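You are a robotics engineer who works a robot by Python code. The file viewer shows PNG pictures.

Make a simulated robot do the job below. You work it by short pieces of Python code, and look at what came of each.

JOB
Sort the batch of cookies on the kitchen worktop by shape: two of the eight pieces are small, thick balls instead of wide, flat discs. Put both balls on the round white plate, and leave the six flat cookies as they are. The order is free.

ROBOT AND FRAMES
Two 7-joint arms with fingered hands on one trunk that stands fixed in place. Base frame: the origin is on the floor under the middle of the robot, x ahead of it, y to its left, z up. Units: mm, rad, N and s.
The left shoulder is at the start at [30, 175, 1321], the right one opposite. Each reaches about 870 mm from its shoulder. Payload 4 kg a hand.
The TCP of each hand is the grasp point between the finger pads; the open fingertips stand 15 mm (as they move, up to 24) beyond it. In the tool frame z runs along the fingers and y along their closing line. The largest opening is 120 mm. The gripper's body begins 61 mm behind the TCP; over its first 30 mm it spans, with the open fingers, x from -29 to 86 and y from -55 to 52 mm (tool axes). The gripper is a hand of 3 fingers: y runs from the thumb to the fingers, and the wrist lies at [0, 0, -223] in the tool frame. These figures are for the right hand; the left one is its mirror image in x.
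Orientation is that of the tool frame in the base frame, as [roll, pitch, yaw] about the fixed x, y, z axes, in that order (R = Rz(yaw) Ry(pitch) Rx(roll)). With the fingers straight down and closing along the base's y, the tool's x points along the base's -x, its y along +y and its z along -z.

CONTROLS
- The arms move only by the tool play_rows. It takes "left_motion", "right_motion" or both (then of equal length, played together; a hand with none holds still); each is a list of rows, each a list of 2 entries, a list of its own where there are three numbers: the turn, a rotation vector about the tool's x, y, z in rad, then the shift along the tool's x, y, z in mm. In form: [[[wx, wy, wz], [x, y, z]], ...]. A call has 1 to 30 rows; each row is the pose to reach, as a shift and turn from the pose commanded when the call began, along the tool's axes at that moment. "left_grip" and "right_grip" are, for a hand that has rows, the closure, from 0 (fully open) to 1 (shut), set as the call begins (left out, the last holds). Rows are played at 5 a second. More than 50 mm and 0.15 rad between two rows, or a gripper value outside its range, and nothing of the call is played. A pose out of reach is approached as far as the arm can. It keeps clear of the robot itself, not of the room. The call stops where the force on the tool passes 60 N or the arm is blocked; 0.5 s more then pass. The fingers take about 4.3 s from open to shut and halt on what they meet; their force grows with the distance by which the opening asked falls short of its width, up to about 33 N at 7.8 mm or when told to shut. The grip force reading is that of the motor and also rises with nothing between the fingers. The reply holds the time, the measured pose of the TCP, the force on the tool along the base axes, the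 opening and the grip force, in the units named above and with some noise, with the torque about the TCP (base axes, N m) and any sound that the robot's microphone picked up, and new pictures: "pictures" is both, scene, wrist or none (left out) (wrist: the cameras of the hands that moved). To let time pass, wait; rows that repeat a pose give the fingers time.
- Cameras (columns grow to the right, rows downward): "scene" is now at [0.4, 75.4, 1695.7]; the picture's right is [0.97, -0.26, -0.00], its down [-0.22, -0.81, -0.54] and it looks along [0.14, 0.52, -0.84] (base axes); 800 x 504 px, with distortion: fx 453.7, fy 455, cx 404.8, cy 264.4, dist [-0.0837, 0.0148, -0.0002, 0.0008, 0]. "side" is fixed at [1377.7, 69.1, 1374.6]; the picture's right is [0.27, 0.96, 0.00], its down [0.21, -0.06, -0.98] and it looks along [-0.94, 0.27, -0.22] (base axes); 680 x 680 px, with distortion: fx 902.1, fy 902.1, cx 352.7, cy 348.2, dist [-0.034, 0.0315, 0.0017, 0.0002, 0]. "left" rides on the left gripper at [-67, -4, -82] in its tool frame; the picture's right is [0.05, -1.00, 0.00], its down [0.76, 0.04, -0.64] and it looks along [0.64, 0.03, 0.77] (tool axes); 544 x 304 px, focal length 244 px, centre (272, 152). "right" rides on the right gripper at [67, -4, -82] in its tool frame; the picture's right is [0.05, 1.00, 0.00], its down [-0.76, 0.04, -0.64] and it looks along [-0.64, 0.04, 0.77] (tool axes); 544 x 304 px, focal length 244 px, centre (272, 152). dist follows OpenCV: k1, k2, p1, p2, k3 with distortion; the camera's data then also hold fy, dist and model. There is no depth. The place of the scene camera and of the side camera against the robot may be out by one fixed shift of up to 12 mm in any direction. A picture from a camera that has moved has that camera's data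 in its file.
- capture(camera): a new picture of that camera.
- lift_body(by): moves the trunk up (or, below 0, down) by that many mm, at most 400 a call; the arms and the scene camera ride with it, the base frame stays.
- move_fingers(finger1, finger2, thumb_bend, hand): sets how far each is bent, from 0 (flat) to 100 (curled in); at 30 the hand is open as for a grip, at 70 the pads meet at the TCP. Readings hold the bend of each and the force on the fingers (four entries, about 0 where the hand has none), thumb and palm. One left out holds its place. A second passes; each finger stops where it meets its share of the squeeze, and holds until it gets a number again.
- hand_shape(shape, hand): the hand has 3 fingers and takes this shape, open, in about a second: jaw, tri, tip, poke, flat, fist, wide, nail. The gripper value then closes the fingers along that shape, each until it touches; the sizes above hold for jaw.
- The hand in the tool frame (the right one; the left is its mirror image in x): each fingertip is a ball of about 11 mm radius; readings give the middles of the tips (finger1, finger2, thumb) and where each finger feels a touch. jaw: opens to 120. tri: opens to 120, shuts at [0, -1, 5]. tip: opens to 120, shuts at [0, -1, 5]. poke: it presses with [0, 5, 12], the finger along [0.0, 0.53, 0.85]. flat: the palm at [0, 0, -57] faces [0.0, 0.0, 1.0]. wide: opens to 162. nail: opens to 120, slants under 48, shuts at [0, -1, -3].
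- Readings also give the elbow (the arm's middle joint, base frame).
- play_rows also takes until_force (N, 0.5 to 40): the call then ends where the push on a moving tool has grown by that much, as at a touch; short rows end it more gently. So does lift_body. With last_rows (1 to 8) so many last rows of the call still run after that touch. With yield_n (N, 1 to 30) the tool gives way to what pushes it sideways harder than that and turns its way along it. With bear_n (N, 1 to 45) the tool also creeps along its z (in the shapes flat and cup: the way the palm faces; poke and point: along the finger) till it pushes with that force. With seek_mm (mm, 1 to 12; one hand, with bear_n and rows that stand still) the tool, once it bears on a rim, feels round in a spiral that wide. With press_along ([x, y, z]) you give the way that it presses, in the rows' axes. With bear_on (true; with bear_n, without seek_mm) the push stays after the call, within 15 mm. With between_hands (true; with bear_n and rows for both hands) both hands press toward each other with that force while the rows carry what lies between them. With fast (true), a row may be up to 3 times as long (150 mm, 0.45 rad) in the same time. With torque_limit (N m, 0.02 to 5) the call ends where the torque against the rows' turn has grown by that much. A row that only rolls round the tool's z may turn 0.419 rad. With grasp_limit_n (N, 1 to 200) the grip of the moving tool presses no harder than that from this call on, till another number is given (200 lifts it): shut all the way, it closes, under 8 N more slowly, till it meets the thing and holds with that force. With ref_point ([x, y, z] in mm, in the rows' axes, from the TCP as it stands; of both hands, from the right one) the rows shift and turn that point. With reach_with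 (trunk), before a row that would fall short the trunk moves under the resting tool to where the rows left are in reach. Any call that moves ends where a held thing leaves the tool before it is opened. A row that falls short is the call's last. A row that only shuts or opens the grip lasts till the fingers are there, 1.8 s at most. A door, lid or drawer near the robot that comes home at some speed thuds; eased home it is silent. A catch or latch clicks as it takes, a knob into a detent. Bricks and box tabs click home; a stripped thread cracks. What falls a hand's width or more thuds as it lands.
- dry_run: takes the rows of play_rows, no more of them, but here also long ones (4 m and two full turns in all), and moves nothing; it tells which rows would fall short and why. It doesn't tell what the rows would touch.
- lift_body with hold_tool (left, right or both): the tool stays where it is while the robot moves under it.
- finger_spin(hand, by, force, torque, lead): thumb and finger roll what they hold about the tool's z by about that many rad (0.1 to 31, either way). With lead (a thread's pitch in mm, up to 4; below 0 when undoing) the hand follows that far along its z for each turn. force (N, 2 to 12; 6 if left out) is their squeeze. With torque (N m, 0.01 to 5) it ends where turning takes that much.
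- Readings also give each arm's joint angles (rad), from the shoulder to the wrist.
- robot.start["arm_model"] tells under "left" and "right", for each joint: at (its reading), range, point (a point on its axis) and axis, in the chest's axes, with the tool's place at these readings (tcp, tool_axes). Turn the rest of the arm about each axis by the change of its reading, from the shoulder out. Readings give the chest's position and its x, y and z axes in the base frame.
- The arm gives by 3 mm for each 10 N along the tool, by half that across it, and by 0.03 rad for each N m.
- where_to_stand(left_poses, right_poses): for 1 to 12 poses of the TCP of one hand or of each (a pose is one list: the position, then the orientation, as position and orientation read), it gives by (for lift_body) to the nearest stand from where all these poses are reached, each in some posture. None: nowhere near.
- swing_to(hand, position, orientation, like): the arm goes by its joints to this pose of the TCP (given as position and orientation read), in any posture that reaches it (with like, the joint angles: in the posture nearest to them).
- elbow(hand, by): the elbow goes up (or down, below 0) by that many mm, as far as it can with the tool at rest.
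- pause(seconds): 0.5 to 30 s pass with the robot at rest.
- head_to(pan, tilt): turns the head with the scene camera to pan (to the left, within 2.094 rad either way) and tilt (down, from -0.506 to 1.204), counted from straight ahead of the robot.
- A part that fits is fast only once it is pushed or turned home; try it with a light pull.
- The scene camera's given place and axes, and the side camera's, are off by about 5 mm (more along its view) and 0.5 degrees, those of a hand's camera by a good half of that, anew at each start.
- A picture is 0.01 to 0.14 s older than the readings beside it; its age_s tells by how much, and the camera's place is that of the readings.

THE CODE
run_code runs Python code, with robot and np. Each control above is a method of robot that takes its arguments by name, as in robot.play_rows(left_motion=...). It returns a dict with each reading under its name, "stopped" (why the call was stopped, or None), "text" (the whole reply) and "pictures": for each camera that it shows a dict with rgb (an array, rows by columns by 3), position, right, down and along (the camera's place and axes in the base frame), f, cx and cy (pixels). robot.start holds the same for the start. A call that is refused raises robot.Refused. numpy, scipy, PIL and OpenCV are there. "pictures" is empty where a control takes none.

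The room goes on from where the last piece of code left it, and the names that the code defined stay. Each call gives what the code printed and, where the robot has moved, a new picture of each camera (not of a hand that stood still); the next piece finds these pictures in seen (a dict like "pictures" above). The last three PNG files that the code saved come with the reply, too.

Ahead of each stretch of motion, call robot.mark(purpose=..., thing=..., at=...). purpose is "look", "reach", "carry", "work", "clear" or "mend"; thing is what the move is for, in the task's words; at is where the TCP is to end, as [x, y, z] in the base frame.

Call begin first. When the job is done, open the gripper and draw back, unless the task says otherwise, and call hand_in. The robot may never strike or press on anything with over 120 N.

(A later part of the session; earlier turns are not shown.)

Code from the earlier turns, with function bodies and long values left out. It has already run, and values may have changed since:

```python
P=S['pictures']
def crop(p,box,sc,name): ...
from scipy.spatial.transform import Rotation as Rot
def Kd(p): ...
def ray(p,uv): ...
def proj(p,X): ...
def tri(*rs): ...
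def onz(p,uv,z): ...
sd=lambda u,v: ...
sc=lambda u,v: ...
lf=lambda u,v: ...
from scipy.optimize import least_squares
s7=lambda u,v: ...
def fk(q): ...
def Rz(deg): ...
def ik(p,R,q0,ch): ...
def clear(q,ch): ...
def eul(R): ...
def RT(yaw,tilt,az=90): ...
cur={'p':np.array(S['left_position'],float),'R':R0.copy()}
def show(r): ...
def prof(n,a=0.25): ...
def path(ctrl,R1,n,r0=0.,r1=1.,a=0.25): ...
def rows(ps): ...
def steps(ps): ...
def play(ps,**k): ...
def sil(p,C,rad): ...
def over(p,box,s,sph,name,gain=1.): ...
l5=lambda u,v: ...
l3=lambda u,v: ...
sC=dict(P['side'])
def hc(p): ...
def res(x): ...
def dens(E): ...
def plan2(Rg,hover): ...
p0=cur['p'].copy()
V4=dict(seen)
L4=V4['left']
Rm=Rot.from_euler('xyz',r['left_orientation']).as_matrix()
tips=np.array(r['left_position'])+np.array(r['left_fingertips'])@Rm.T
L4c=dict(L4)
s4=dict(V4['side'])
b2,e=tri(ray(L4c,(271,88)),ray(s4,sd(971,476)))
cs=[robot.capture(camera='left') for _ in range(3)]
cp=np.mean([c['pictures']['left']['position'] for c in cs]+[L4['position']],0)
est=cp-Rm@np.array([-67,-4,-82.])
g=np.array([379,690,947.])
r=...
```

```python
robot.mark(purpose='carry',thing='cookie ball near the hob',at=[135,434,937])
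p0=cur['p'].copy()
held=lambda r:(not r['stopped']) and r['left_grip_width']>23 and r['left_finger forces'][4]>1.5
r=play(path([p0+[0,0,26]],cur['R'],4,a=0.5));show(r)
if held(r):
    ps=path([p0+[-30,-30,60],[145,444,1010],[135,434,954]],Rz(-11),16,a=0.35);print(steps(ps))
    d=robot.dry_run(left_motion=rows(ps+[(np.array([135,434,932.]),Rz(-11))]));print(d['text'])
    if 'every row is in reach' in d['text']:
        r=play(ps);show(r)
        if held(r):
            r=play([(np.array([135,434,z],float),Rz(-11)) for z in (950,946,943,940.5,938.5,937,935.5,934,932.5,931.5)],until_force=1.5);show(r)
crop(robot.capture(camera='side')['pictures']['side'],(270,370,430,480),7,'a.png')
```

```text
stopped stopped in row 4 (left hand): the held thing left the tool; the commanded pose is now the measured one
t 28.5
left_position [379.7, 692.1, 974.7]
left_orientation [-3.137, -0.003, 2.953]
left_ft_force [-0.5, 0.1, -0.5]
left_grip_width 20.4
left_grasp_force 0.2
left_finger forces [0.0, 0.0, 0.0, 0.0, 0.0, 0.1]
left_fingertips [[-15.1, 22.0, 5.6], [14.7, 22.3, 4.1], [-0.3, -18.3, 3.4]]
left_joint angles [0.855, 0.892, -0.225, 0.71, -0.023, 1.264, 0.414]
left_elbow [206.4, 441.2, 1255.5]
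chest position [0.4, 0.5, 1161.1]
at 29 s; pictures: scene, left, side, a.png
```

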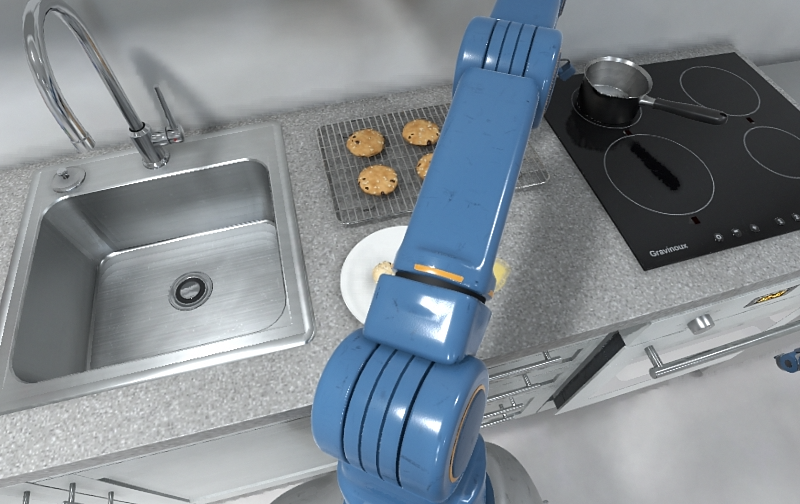

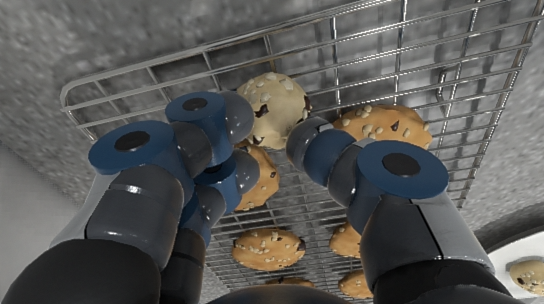

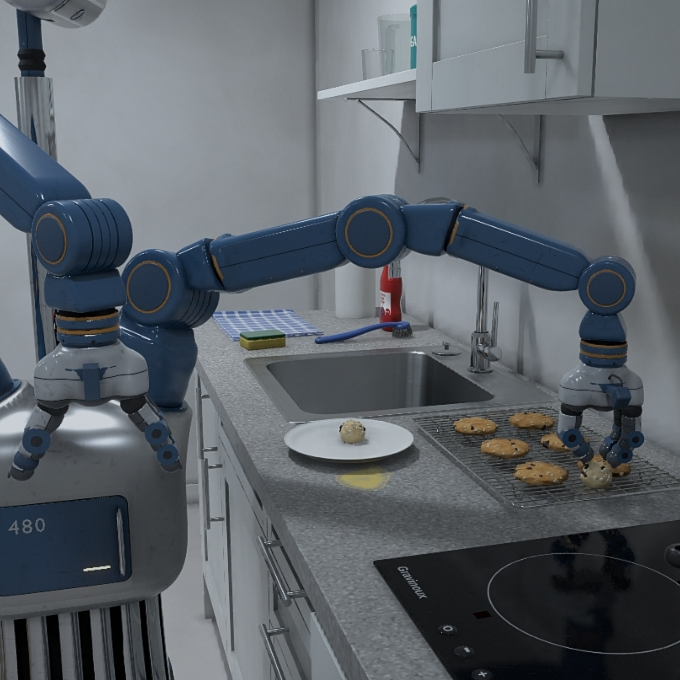

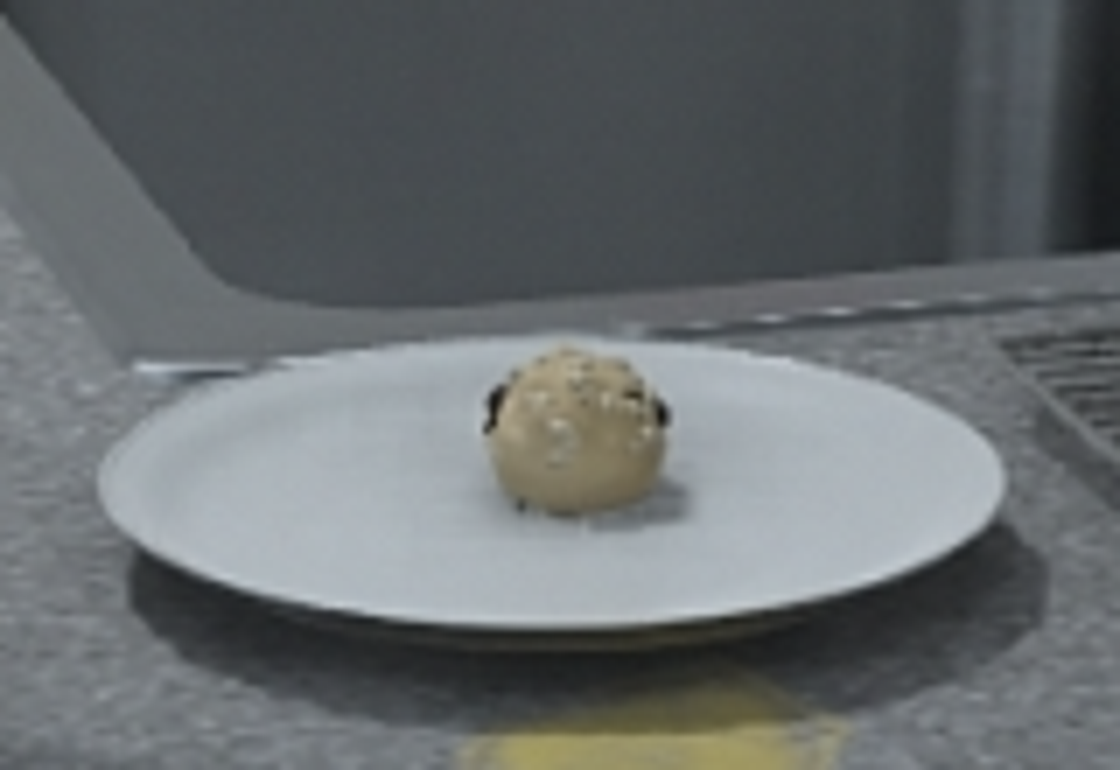

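```python
print(r['text'])
V5=dict(seen);L5=V5['left']
def h1(p):
    q=dict(p);q['cx']=p['cx']+1;q['cy']=p['cy']+1;return q
Rm=Rot.from_euler('xyz',r['left_orientation']).as_matrix()
print(L5['position']-Rm@np.array([-67,-4,-82.]))
for z in (922,926):
    print('rim',[onz(h1(L4),u,z) for u in [(130,41),(202,34),(259,17),(322,1)]])
    print('rim',[onz(h1(L5),u,z) for u in [(146,64),(204,49),(266,32),(333,15)]])
for z in (937,940,943): print('ball',onz(h1(L5),(269,109),z),onz(s4,(596,474),z),onz(h1(L4),(271,88),z))
print('cookie edges',np.array([onz(h1(L5),u,931) for u in [(335,124),(350,109),(375,104),(405,107),(425,120),(250,146),(265,152),(277,172)]]))
crop(L5,(130,0,450,220),4,'a.png')
crop(V5['side'],(550,420,660,510),10,'b.png')
```

```text
t: 28.5
left_position: [379.7, 692.1, 974.7]
left_orientation: [-3.137, -0.003, 2.953]
left_ft_force: [-0.5, 0.1, -0.5]
left_torque: [0.02, -0.01, 0.0]
left_grip_width: 20.4
left_grasp_force: 0.2
left_shape: jaw
left_bend: [63.0, 63.0, 64.0]
left_finger forces: [0.0, 0.0, 0.0, 0.0, 0.0, 0.1]
left_fingertips: [[-15.1, 22.0, 5.6], [14.7, 22.3, 4.1], [-0.3, -18.3, 3.4]]
left_joint angles: [0.855, 0.892, -0.225, 0.71, -0.023, 1.264, 0.414]
left_elbow: [206.4, 441.2, 1255.5]
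right_position: [486.1, 59.9, 1064.9]
right_orientation: [-3.142, -0.001, 3.141]
right_ft_force: [0.2, 0.3, -0.3]
right_torque: [0.01, -0.02, -0.02]
right_grip_width: 119.9
right_grasp_force: 0.0
right_shape: jaw
right_bend: [30.0, 30.0, 30.0]
right_finger forces: [0.1, 0.1, 0.0, 0.0, 0.0, 0.0]
right_fingertips: [[15.1, 69.5, 4.5], [-15.5, 69.6, 5.1], [-0.1, -72.1, 2.8]]
right_joint angles: [-0.592, 0.812, -0.105, 1.445, -0.258, 1.079, -0.916]
right_elbow: [254.8, -107.7, 1402.7]
left joints allow a turn about the tool's z of: [3.665, -2.793]
trunk travel left (down, up): [-223.0, 317.0]
chest position: [0.4, 0.5, 1161.1]
chest axes: [[1.0, 0.0, -0.0003], [0.0, 1.0, 0.0], [0.0003, 0.0, 1.0]]
head pan, tilt: [1.311, 1.002]
stopped in row 4 (left hand): the held thing left the tool; the commanded pose is now the measured one
[379.4 691.9 974.3]
rim [array([420.5, 761.3, 922. ]), array([414. , 719.8, 922. ]), array([414.4, 686.3, 922. ]), array([413.6, 652.4, 922. ])]
rim [array([413.4, 754.6, 922. ]), array([413.1, 720.4, 922. ]), array([413.2, 686.4, 922. ]), array([412.8, 652.7, 922. ])]
rim [array([421. , 758.9, 926. ]), array([414.7, 718.5, 926. ]), array([415.1, 686. , 926. ]), array([414.4, 653. , 926. ])]
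rim [array([414.3, 752.3, 926. ]), array([414. , 719.1, 926. ]), array([414.2, 686.1, 926. ]), array([413.8, 653.4, 926. ])]
ball [378.2 693.7 937. ] [363.9 704.9 937. ] [379.9 688.4 937. ]
ball [379.8 693.3 940. ] [370.9 700.6 940. ] [381.3 688.  940. ]
ball [381.5 692.8 943. ] [377.8 696.2 943. ] [382.7 687.7 943. ]
cookie edges [[354.9 658.  931. ]
 [363.4 648.6 931. ]
 [363.2 634.5 931. ]
 [357.  617.4 931. ]
 [344.6 604.7 931. ]
 [351.  713.6 931. ]
 [343.7 705.4 931. ]
 [323.3 701.9 931. ]]
at 29 s; pictures: a.png, b.png
```

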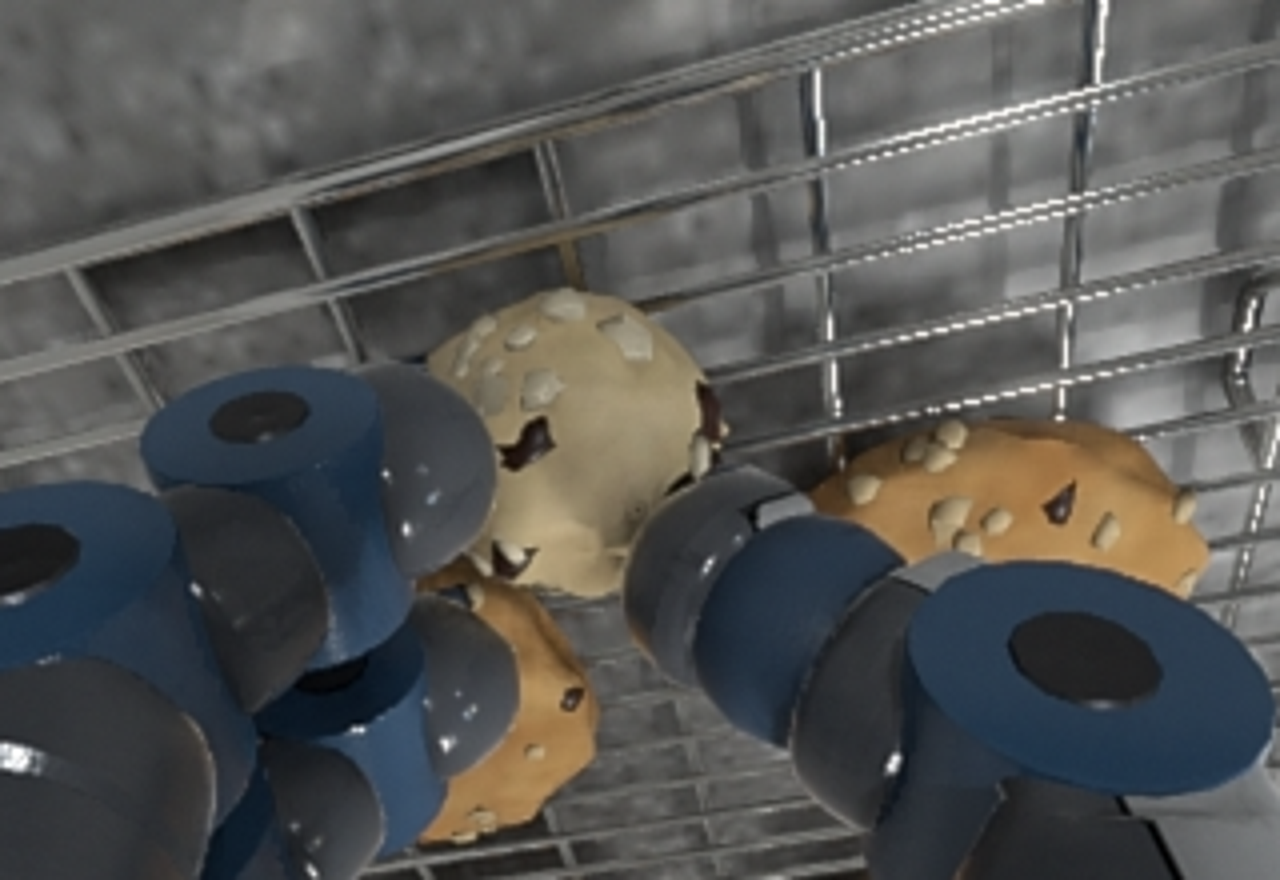

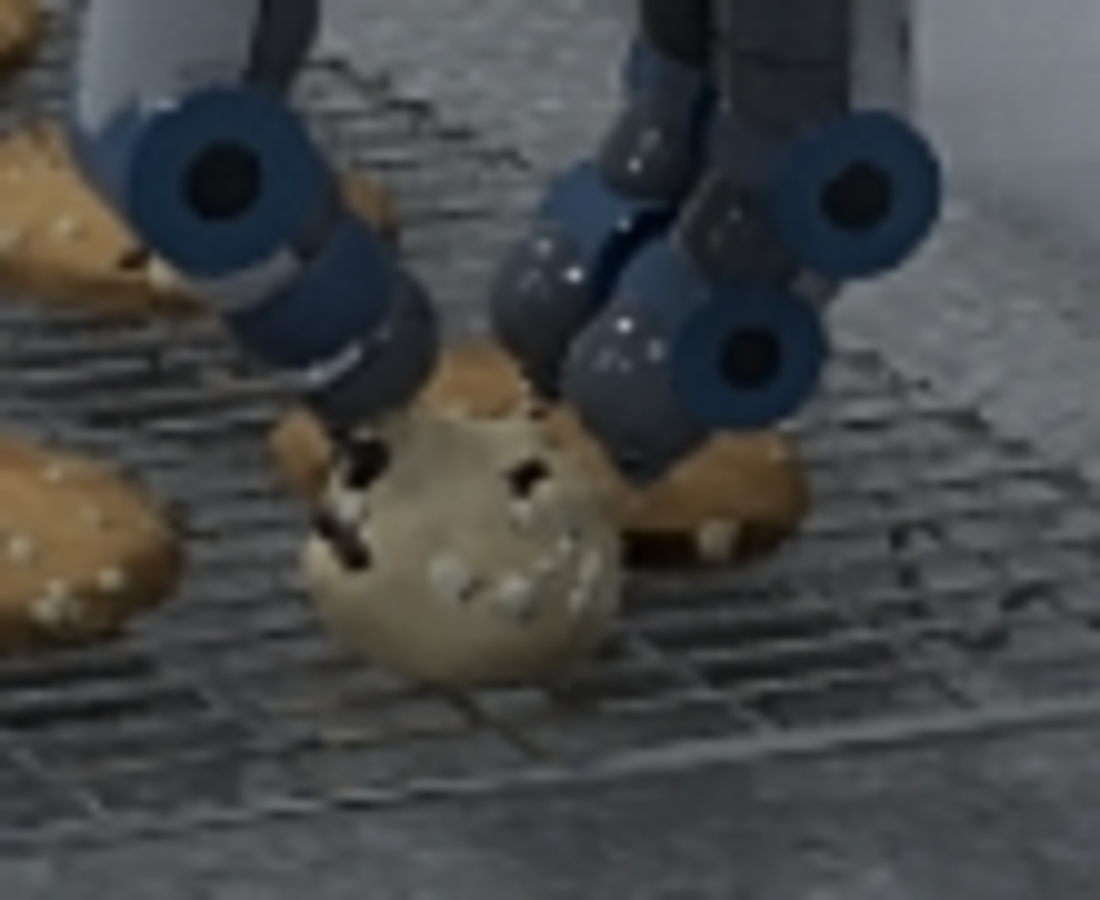

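```python
robot.mark(purpose='mend',thing='cookie ball near the hob',at=[379.5,692.5,941])
z0=cur['p'][2]
ps=[(np.array([379.7,692.4,z0-h]),Rz(-10.5)) for h in (1,3,6,10,15,20,24,27,29.5,31,32.5,34,35.5,37)]
r=play(ps,left_grip=0.585,until_force=1.5);show(r)
crop(robot.capture(camera='side')['pictures']['side'],(540,420,660,510),10,'b.png')
```

```text
stopped stopped in row 11 (left hand): the force on the tool changed by as much as was asked; the commanded pose now lies on the row's line, as far along as the tool got
t 31.9
left_position [378.8, 692.4, 944.7]
left_orientation [3.141, -0.003, 2.961]
left_ft_force [-0.7, -0.1, 0.4]
left_grip_width 49.7
left_grasp_force 0.0
left_finger forces [0.5, 0.0, 0.0, 0.0, 0.6, 0.0]
left_fingertips [[-14.7, 34.8, 4.7], [15.3, 35.1, 4.7], [-0.1, -37.8, 3.4]]
left_joint angles [0.866, 0.932, -0.225, 0.724, -0.019, 1.204, 0.419]
left_elbow [207.5, 441.7, 1244.1]
chest position [0.4, 0.5, 1161.1]
left_touch: [[-20.8, 33.1, 16.6], -, [-5.1, -39.0, 16.8]]
at 32 s; pictures: scene, left, side, b.png
```

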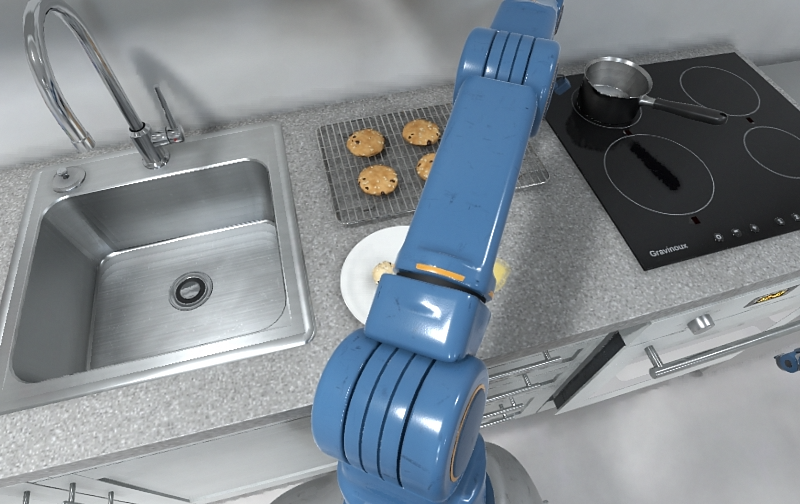

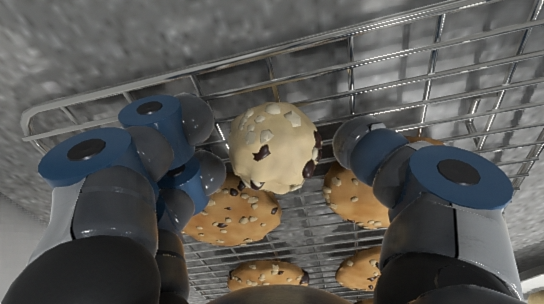

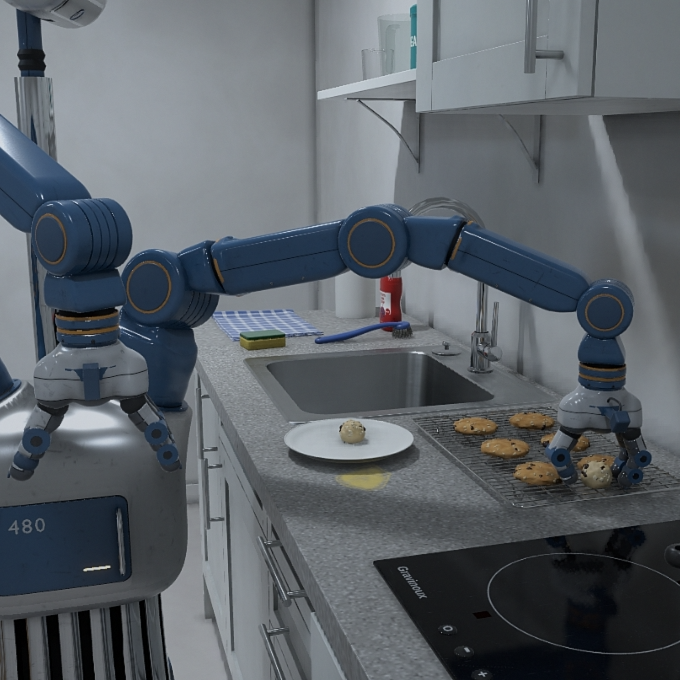

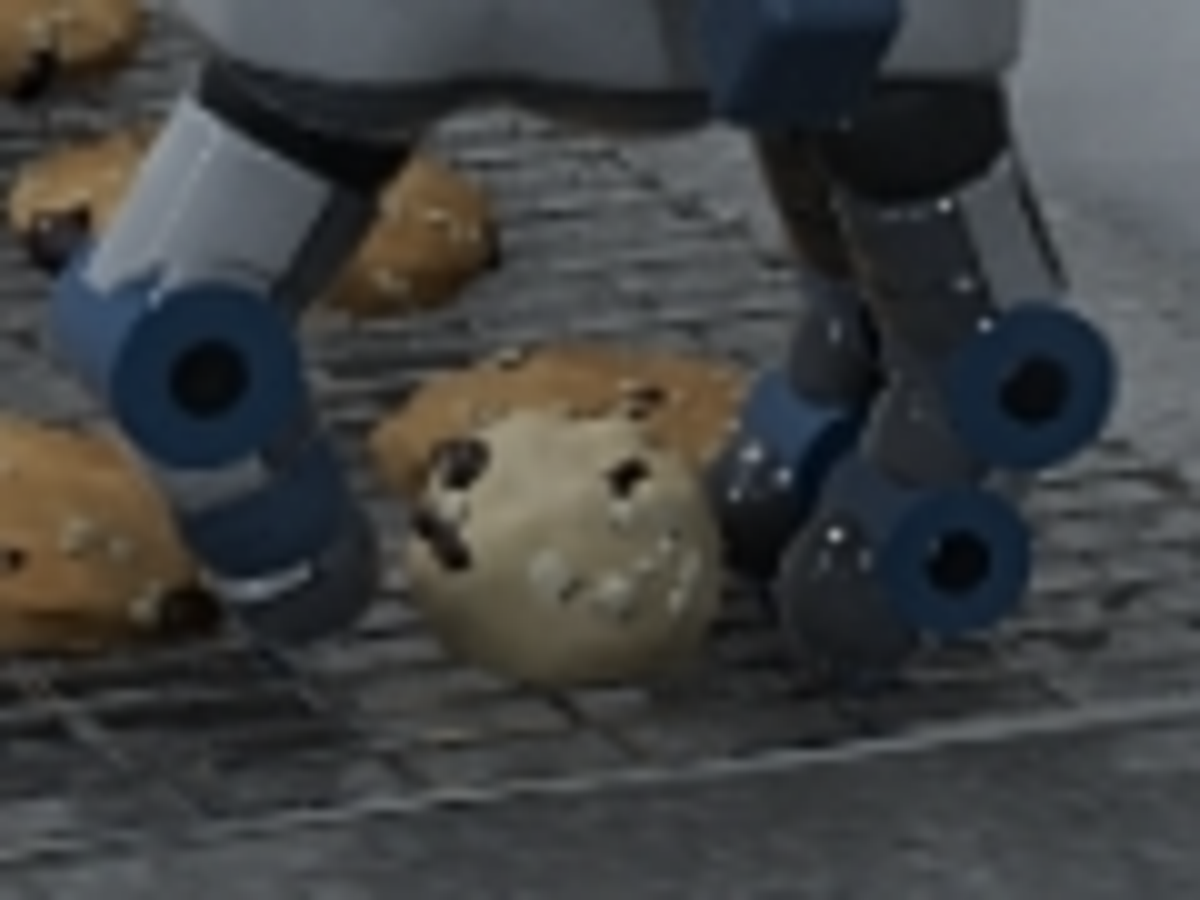

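```python
robot.mark(purpose='mend',thing='cookie ball near the hob',at=(cur['p']+[0,0,0.7]).tolist())
r=play([(cur['p']+[0,0,0.7],cur['R'])]*4,left_grip=1.0,grasp_limit_n=4);show(r)
crop(robot.capture(camera='side')['pictures']['side'],(540,420,660,510),10,'b.png')
```

```text
stopped None
t 33.9
left_position [379.1, 691.1, 945.4]
left_orientation [3.141, -0.005, 2.961]
left_ft_force [0.1, -1.2, 0.5]
left_grip_width 29.9
left_grasp_force 3.0
left_finger forces [1.0, 1.7, 0.0, 0.0, 2.9, 0.0]
left_fingertips [[-14.8, 24.9, 4.3], [15.5, 25.1, 4.5], [-0.4, -27.7, 3.3]]
left_joint angles [0.862, 0.927, -0.225, 0.733, -0.019, 1.201, 0.421]
left_elbow [211.5, 443.8, 1245.2]
chest position [0.4, 0.6, 1161.1]
left_touch: [[-10.2, 16.3, 6.1], [10.2, 18.3, 6.0], [1.2, -17.2, 6.0]]
at 34 s; pictures: scene, left, side, b.png
```

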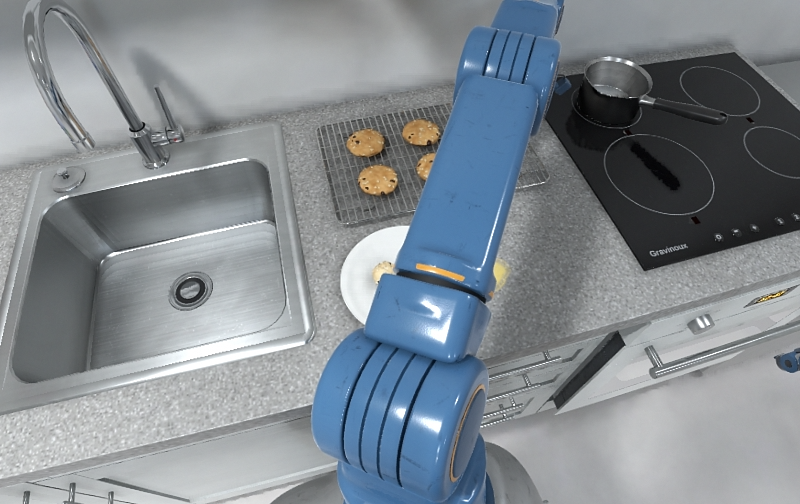

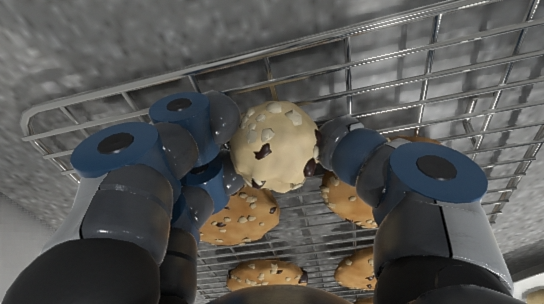

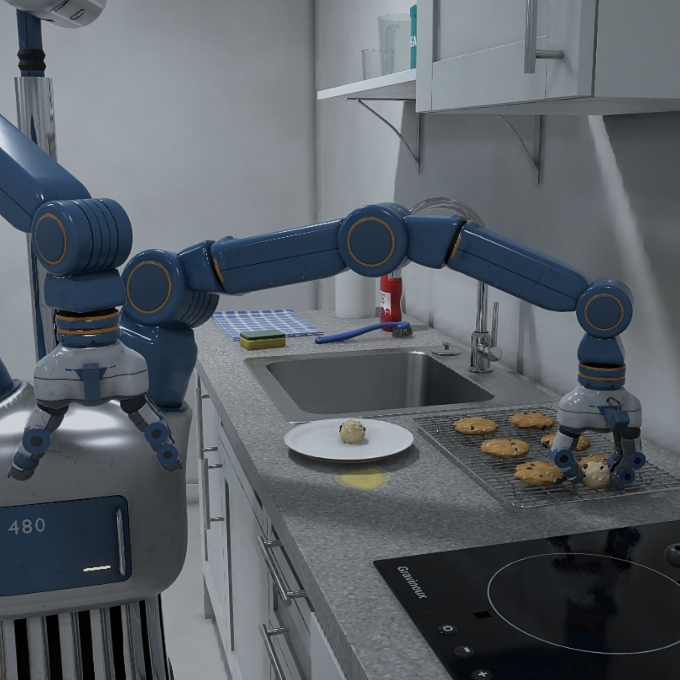

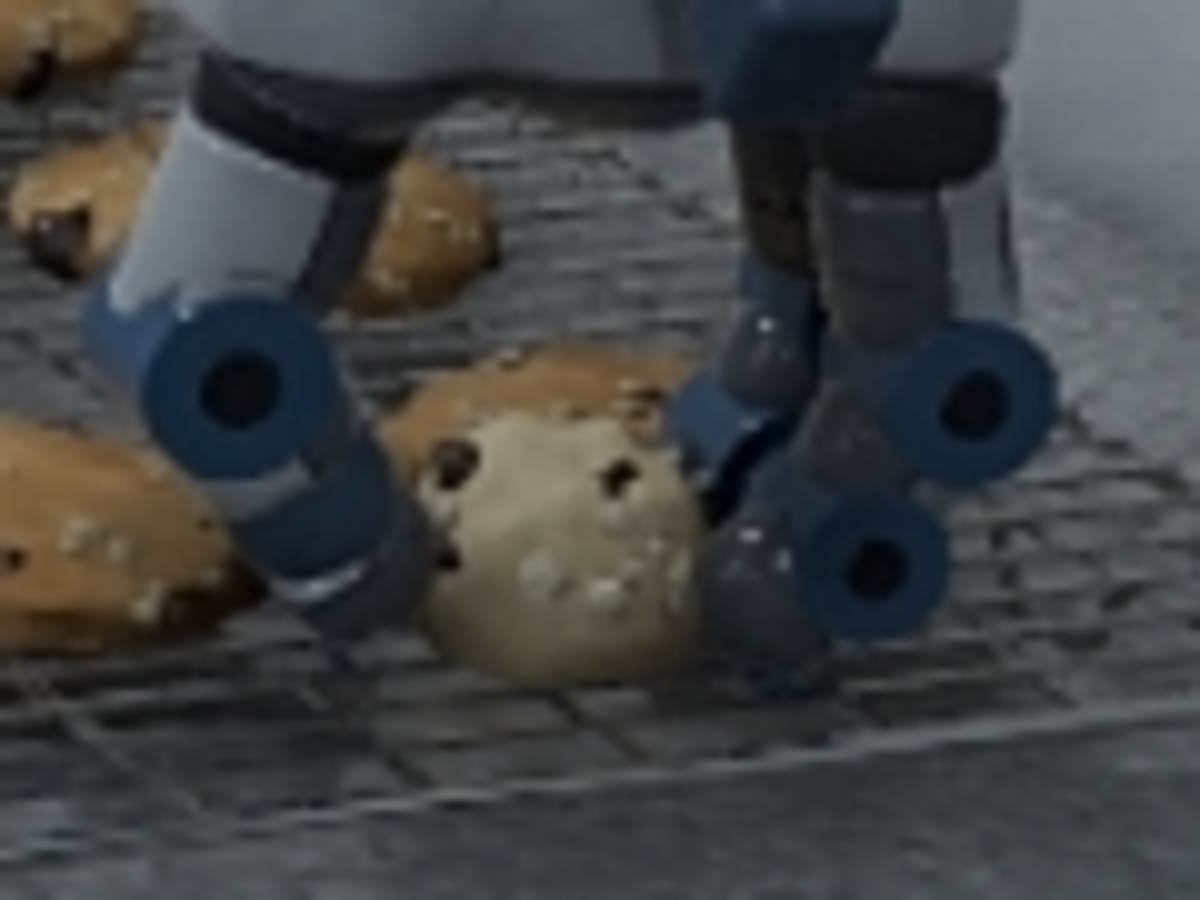

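```python
Lg=seen['left']
robot.mark(purpose='carry',thing='cookie ball near the hob',at=[133,434,935])
p0=cur['p'].copy()
r=play(path([p0+[0,0,20]],cur['R'],5,a=0.5));show(r)
Ll=robot.capture(camera='left')['pictures']['left']
crop(np.hstack([Lg['rgb'][70:220,170:380],Ll['rgb'][70:220,170:380]]),(0,0,420,150),3,'a.png')
```

```text
stopped None
t 35.5
left_position [377.4, 692.2, 965.5]
left_orientation [3.141, -0.005, 2.961]
left_ft_force [0.0, 0.1, 0.0]
left_grip_width 29.9
left_grasp_force 4.2
left_finger forces [1.5, 1.9, 0.1, 0.0, 3.0, 0.1]
left_fingertips [[-14.8, 24.9, 4.3], [15.2, 24.8, 4.6], [-0.4, -27.7, 3.3]]
left_joint angles [0.857, 0.897, -0.229, 0.726, -0.021, 1.237, 0.419]
left_elbow [211.3, 440.9, 1256.8]
chest position [0.5, 0.6, 1161.1]
left_touch: [[-9.6, 16.1, 6.3], [10.0, 17.7, 6.3], [-0.5, -17.0, 5.4]]
at 36 s; pictures: scene, left, side, a.png
```

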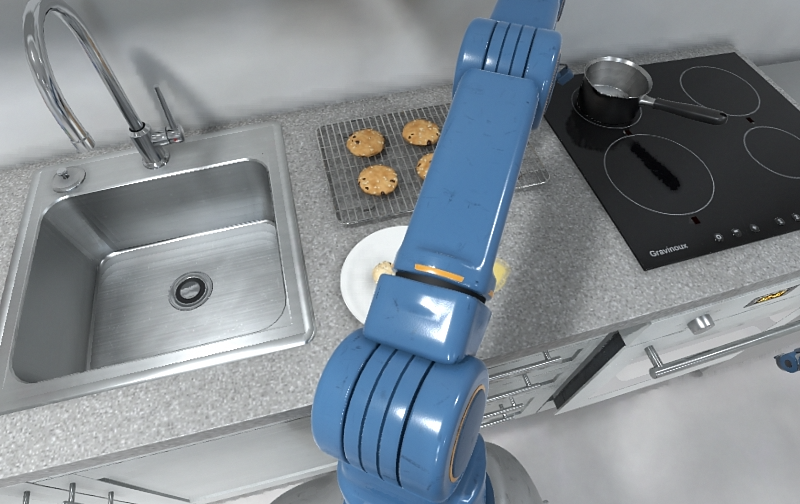

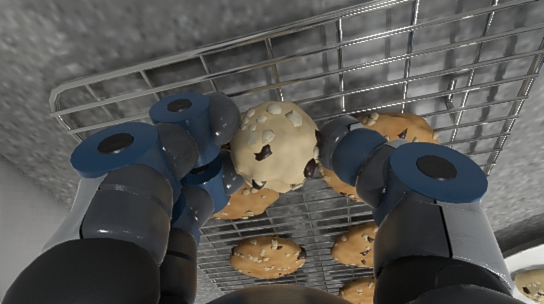

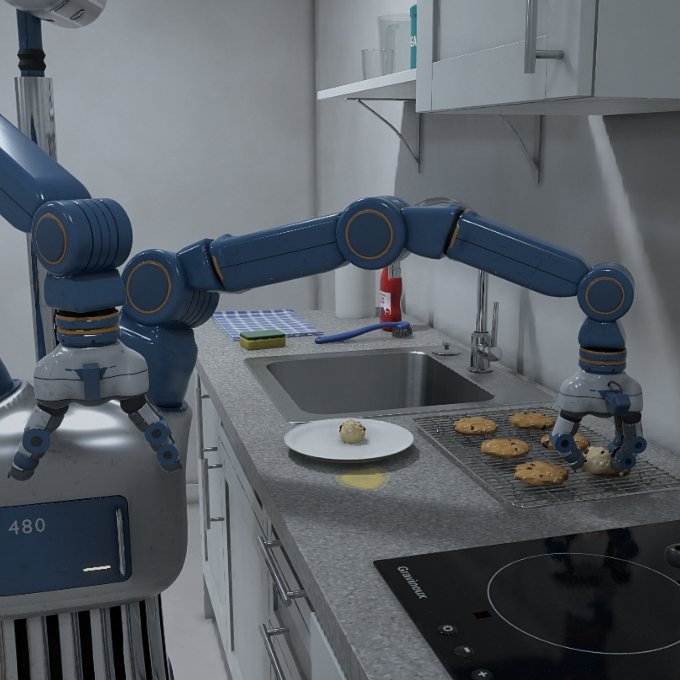

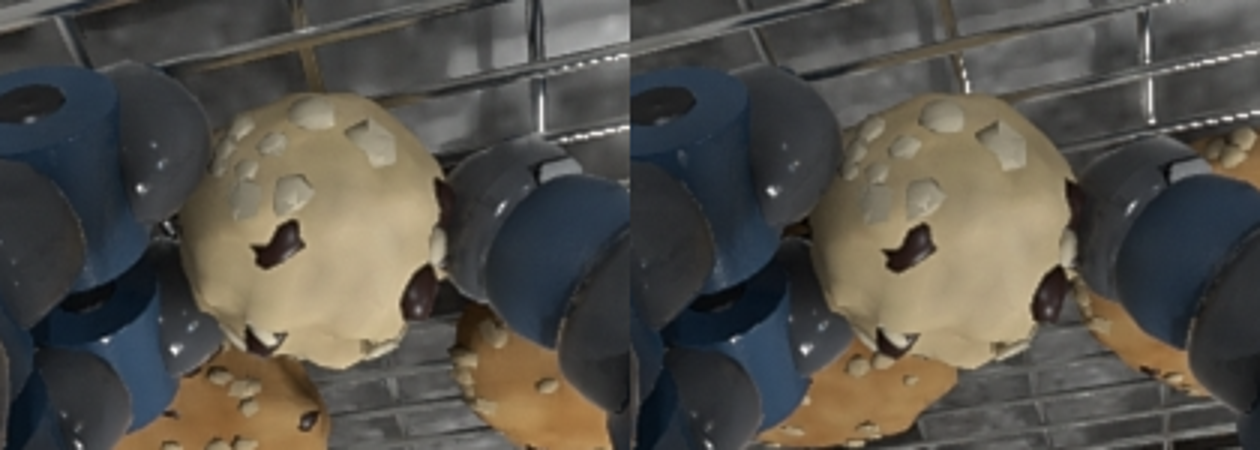

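```python
robot.mark(purpose='carry',thing='cookie ball near the hob',at=[130,430,934])
Rc=cur['R'].copy()
ps=path([p0+[-15,-20,58],[142,442,1005],[130,430,951]],Rc,18,a=0.4);print(steps(ps))
d=robot.dry_run(left_motion=rows(ps+[(np.array([130,430,931.]),Rc)]));print(d['text'])
if 'every row is in reach' in d['text']:
    r=play(ps);show(r)
    if held(r):
        r=play([(np.array([130,430,z],float),Rc) for z in (947,943,940,937.5,936,934.5,933,931.5,930)],until_force=1.5);show(r)
crop(robot.capture(camera='side')['pictures']['side'],(270,370,430,480),7,'a.png')
```

```text
(np.float64(34.890781270715685), 0.0)
every row is in reach
left fingertips at the last pose, as now bent (base frame): [[148.0, 451.0, 926.0], [119.0, 458.0, 926.0], [124.0, 403.0, 928.0]]
stopped None
t 39.6
left_position [129.2, 430.2, 950.7]
left_orientation [3.141, -0.003, 2.961]
left_ft_force [0.2, 0.0, -0.1]
left_grip_width 29.9
left_grasp_force 3.9
left_finger forces [1.5, 1.8, 0.0, 0.0, 3.1, 0.0]
left_fingertips [[-14.8, 24.9, 4.3], [15.2, 24.8, 4.6], [-0.4, -27.7, 3.3]]
left_joint angles [0.744, 0.047, -0.435, 2.492, -0.401, 0.304, 0.579]
left_elbow [57.5, 328.4, 1458.2]
chest position [0.4, 0.6, 1161.1]
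left_touch: [[-10.8, 15.8, 6.1], [9.4, 18.1, 6.7], [0.0, -18.3, 5.8]]
stopped stopped in row 8 (left hand): the force on the tool changed by as much as was asked; the commanded pose now lies on the row's line, as far along as the tool got
t 41.7
left_position [129.1, 429.8, 933.9]
left_orientation [3.141, -0.005, 2.961]
left_ft_force [-0.1, -0.8, 0.5]
left_grip_width 29.7
left_grasp_force 3.8
left_finger forces [1.7, 3.1, 0.1, 0.0, 4.4, 0.0]
left_fingertips [[-14.8, 24.9, 4.3], [15.2, 24.8, 4.6], [-0.4, -27.7, 3.3]]
left_joint angles [0.757, 0.117, -0.436, 2.492, -0.375, 0.234, 0.559]
left_elbow [72.8, 343.3, 1447.7]
chest position [0.3, 0.4, 1161.1]
left_touch: [[-10.0, 15.7, 5.4], [8.8, 18.5, 6.6], [0.0, -17.1, 7.0]]
at 42 s; pictures: scene, left, side, a.png
```

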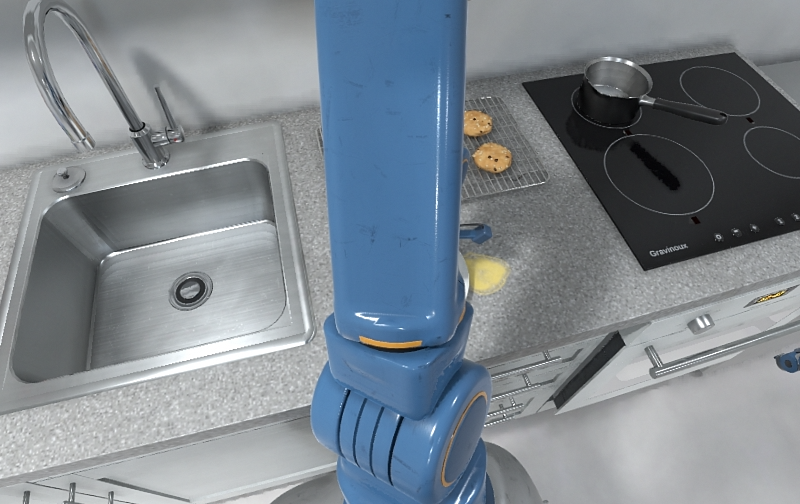

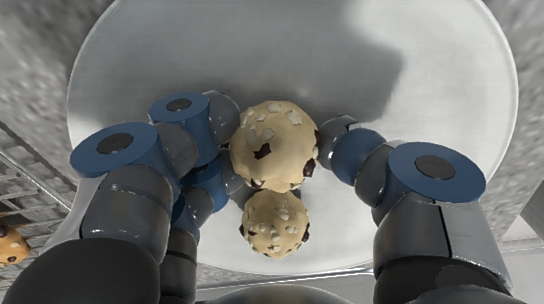

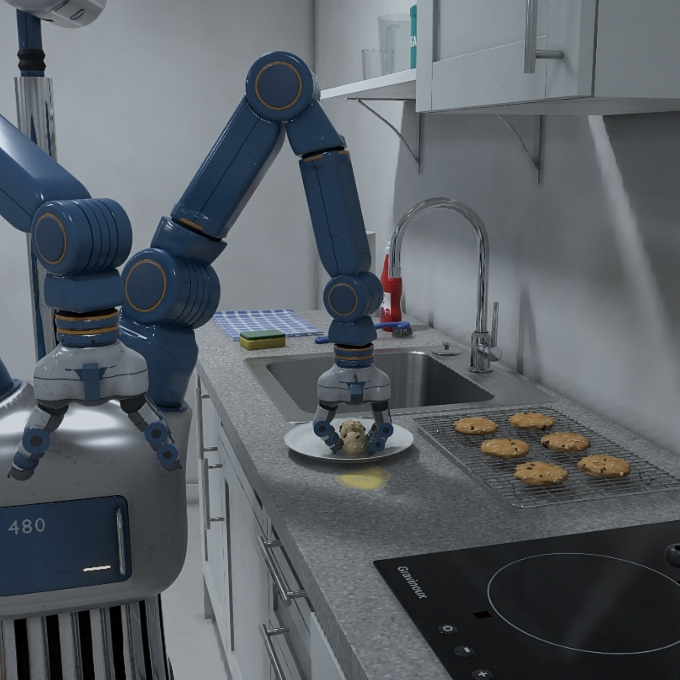

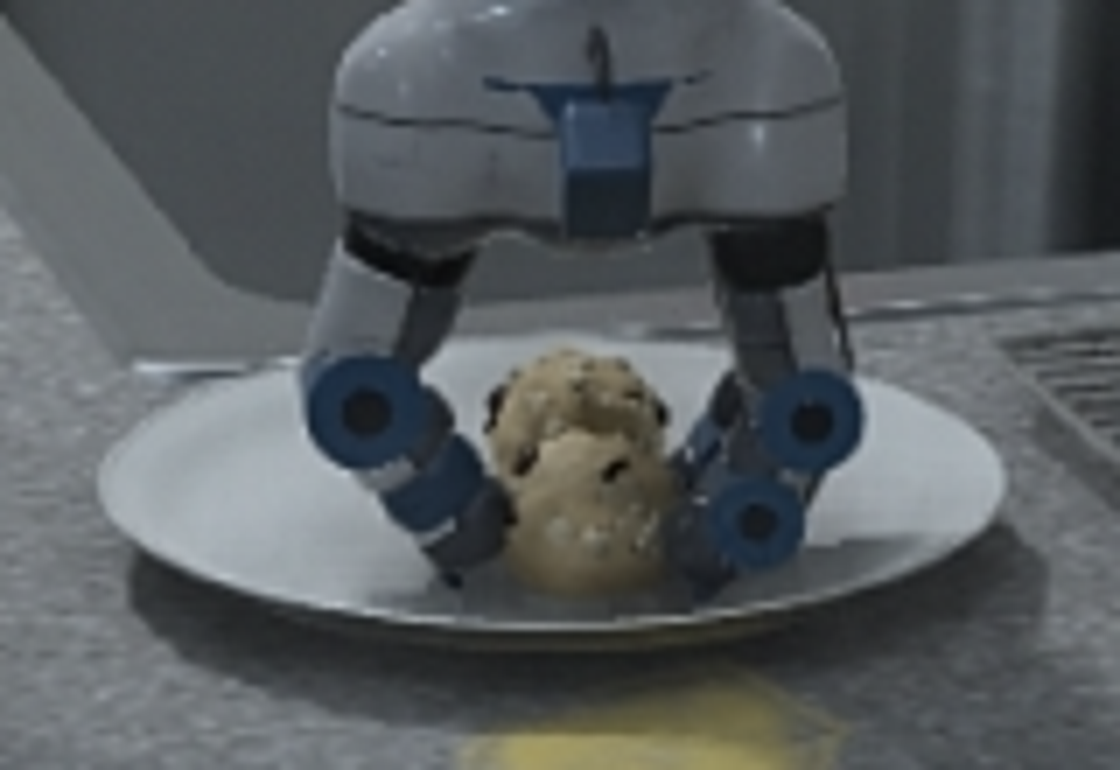

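```python
p0=cur['p'].copy();Rc=cur['R'].copy()
hs=(0.7,1.6,3.2,6,11,19,30,44,60,77,94,109,121,130,136,139,140)
ps=[(p0+[0,0,h],Rc) for h in hs]
d=robot.dry_run(left_motion=rows(ps));print(d['text'])
if 'every row is in reach' in d['text']:
    robot.mark(purpose='clear',thing='second cookie ball on the plate',at=ps[-1][0].tolist())
    r=play(ps,left_grip=0.0);show(r)
F=robot.capture(camera='side')['pictures']['side']
crop(np.vstack([P['side']['rgb'][385:515,270:680],F['rgb'][385:515,270:680]]),(0,0,410,260),3.5,'a.png')
```

```text
every row is in reach
left fingertips at the last pose, as now bent (base frame): [[147.0, 451.0, 1069.0], [118.0, 458.0, 1069.0], [123.0, 403.0, 1071.0]]
stopped None
t 47.0
left_position [129.1, 429.3, 1073.7]
left_orientation [3.141, -0.005, 2.961]
left_ft_force [0.2, 0.5, 0.0]
left_grip_width 119.8
left_grasp_force 0.1
left_finger forces [0.0, 0.0, 0.0, 0.1, 0.0, 0.0]
left_fingertips [[-15.0, 71.0, 4.7], [14.9, 70.8, 5.0], [0.1, -71.5, 2.7]]
left_joint angles [0.688, -0.342, -0.325, 2.384, -0.408, 0.822, 0.62]
left_elbow [-38.2, 249.3, 1483.1]
chest position [0.3, 0.5, 1161.1]
at 47 s; pictures: scene, left, side, a.png
```

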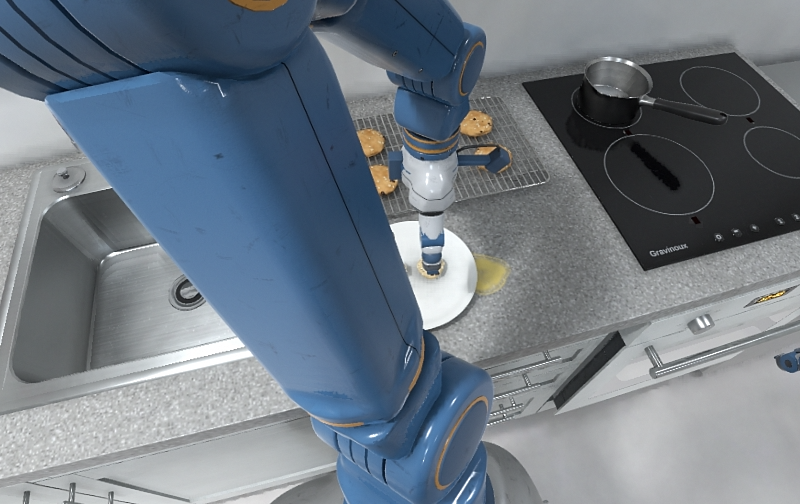

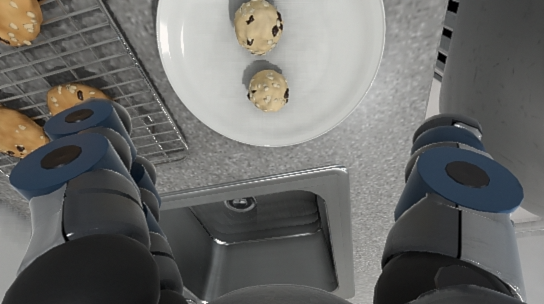

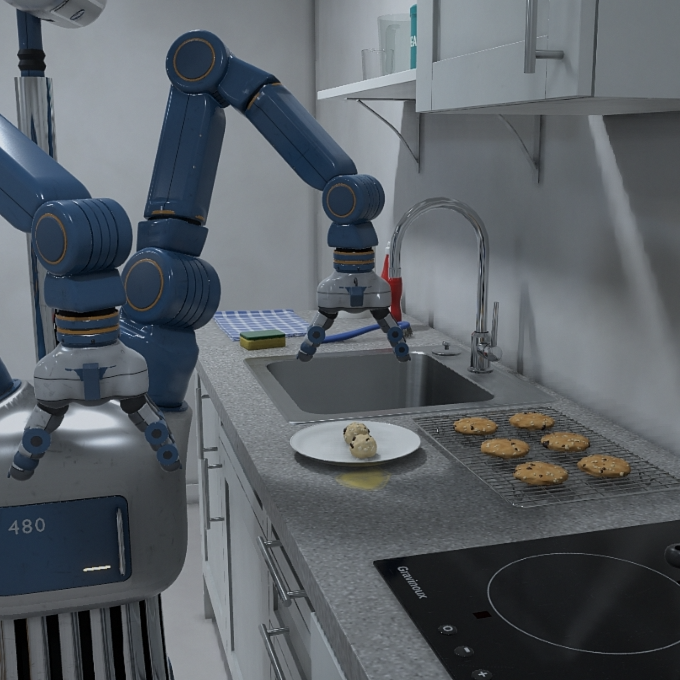

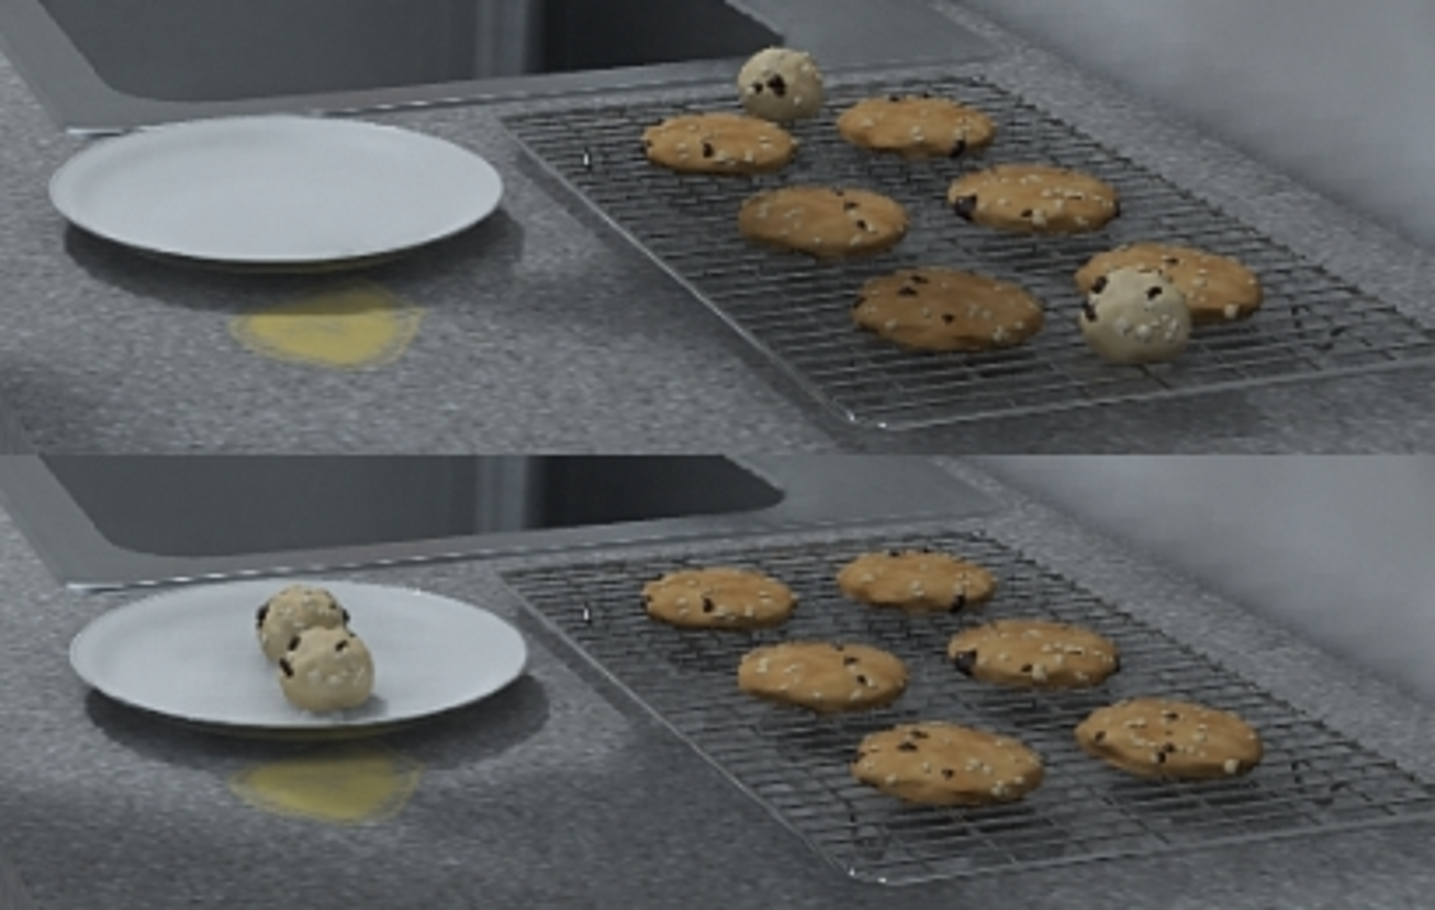

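```python
import time
print([l for l in r['text'].splitlines() if not l.startswith(('left_','right_'))])
f35=lambda u,v:(270+u/3.5-.5,385+v/3.5-.5)
def circ(uvs,z=930.2):
    X=np.array([onz(sC,u,z)[:2] for u in uvs])
    return least_squares(lambda x:np.linalg.norm(X-x[:2],axis=1)-x[2],[100,430,99]).x
a=circ([f35(*q) for q in [(49,188),(280,115),(503,187),(277,261)]])
b=circ([f35(u,v-455) for u,v in [(70,653),(300,579),(528,652),(300,727)]])
print(a,b,np.linalg.norm(a[:2]-b[:2]))
LF=seen['left']
print('balls',onz(h1(LF),(268,90),930),onz(h1(LF),(258,26),930))
time.sleep(2)
L9=robot.capture(camera='left')['pictures']['left']
crop(np.hstack([LF['rgb'][0:160,150:395],L9['rgb'][0:160,150:395]]),(0,0,490,160),3,'a.png')
F=robot.capture(camera='side')['pictures']['side']
crop(np.hstack([V5['side']['rgb'][410:470,320:390],F['rgb'][410:470,320:390]]),(0,0,140,60),10,'b.png')
```

```text
['t: 47.0', "left joints allow a turn about the tool's z of: [4.538, -3.316]", 'trunk travel left (down, up): [-223.0, 317.0]', 'chest position: [0.3, 0.5, 1161.1]', 'chest axes: [[1.0, 0.0, -0.0002], [0.0, 1.0, 0.0], [0.0002, 0.0, 1.0]]', 'head pan, tilt: [1.311, 1.002]']
[ 99.8 430.8 100.3] [115.7 436.7  99.9] 16.88867019380938
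balls [ 89.1 444.5 930. ] [147.2 438.3 930. ]
at 47 s; pictures: a.png, b.png
```

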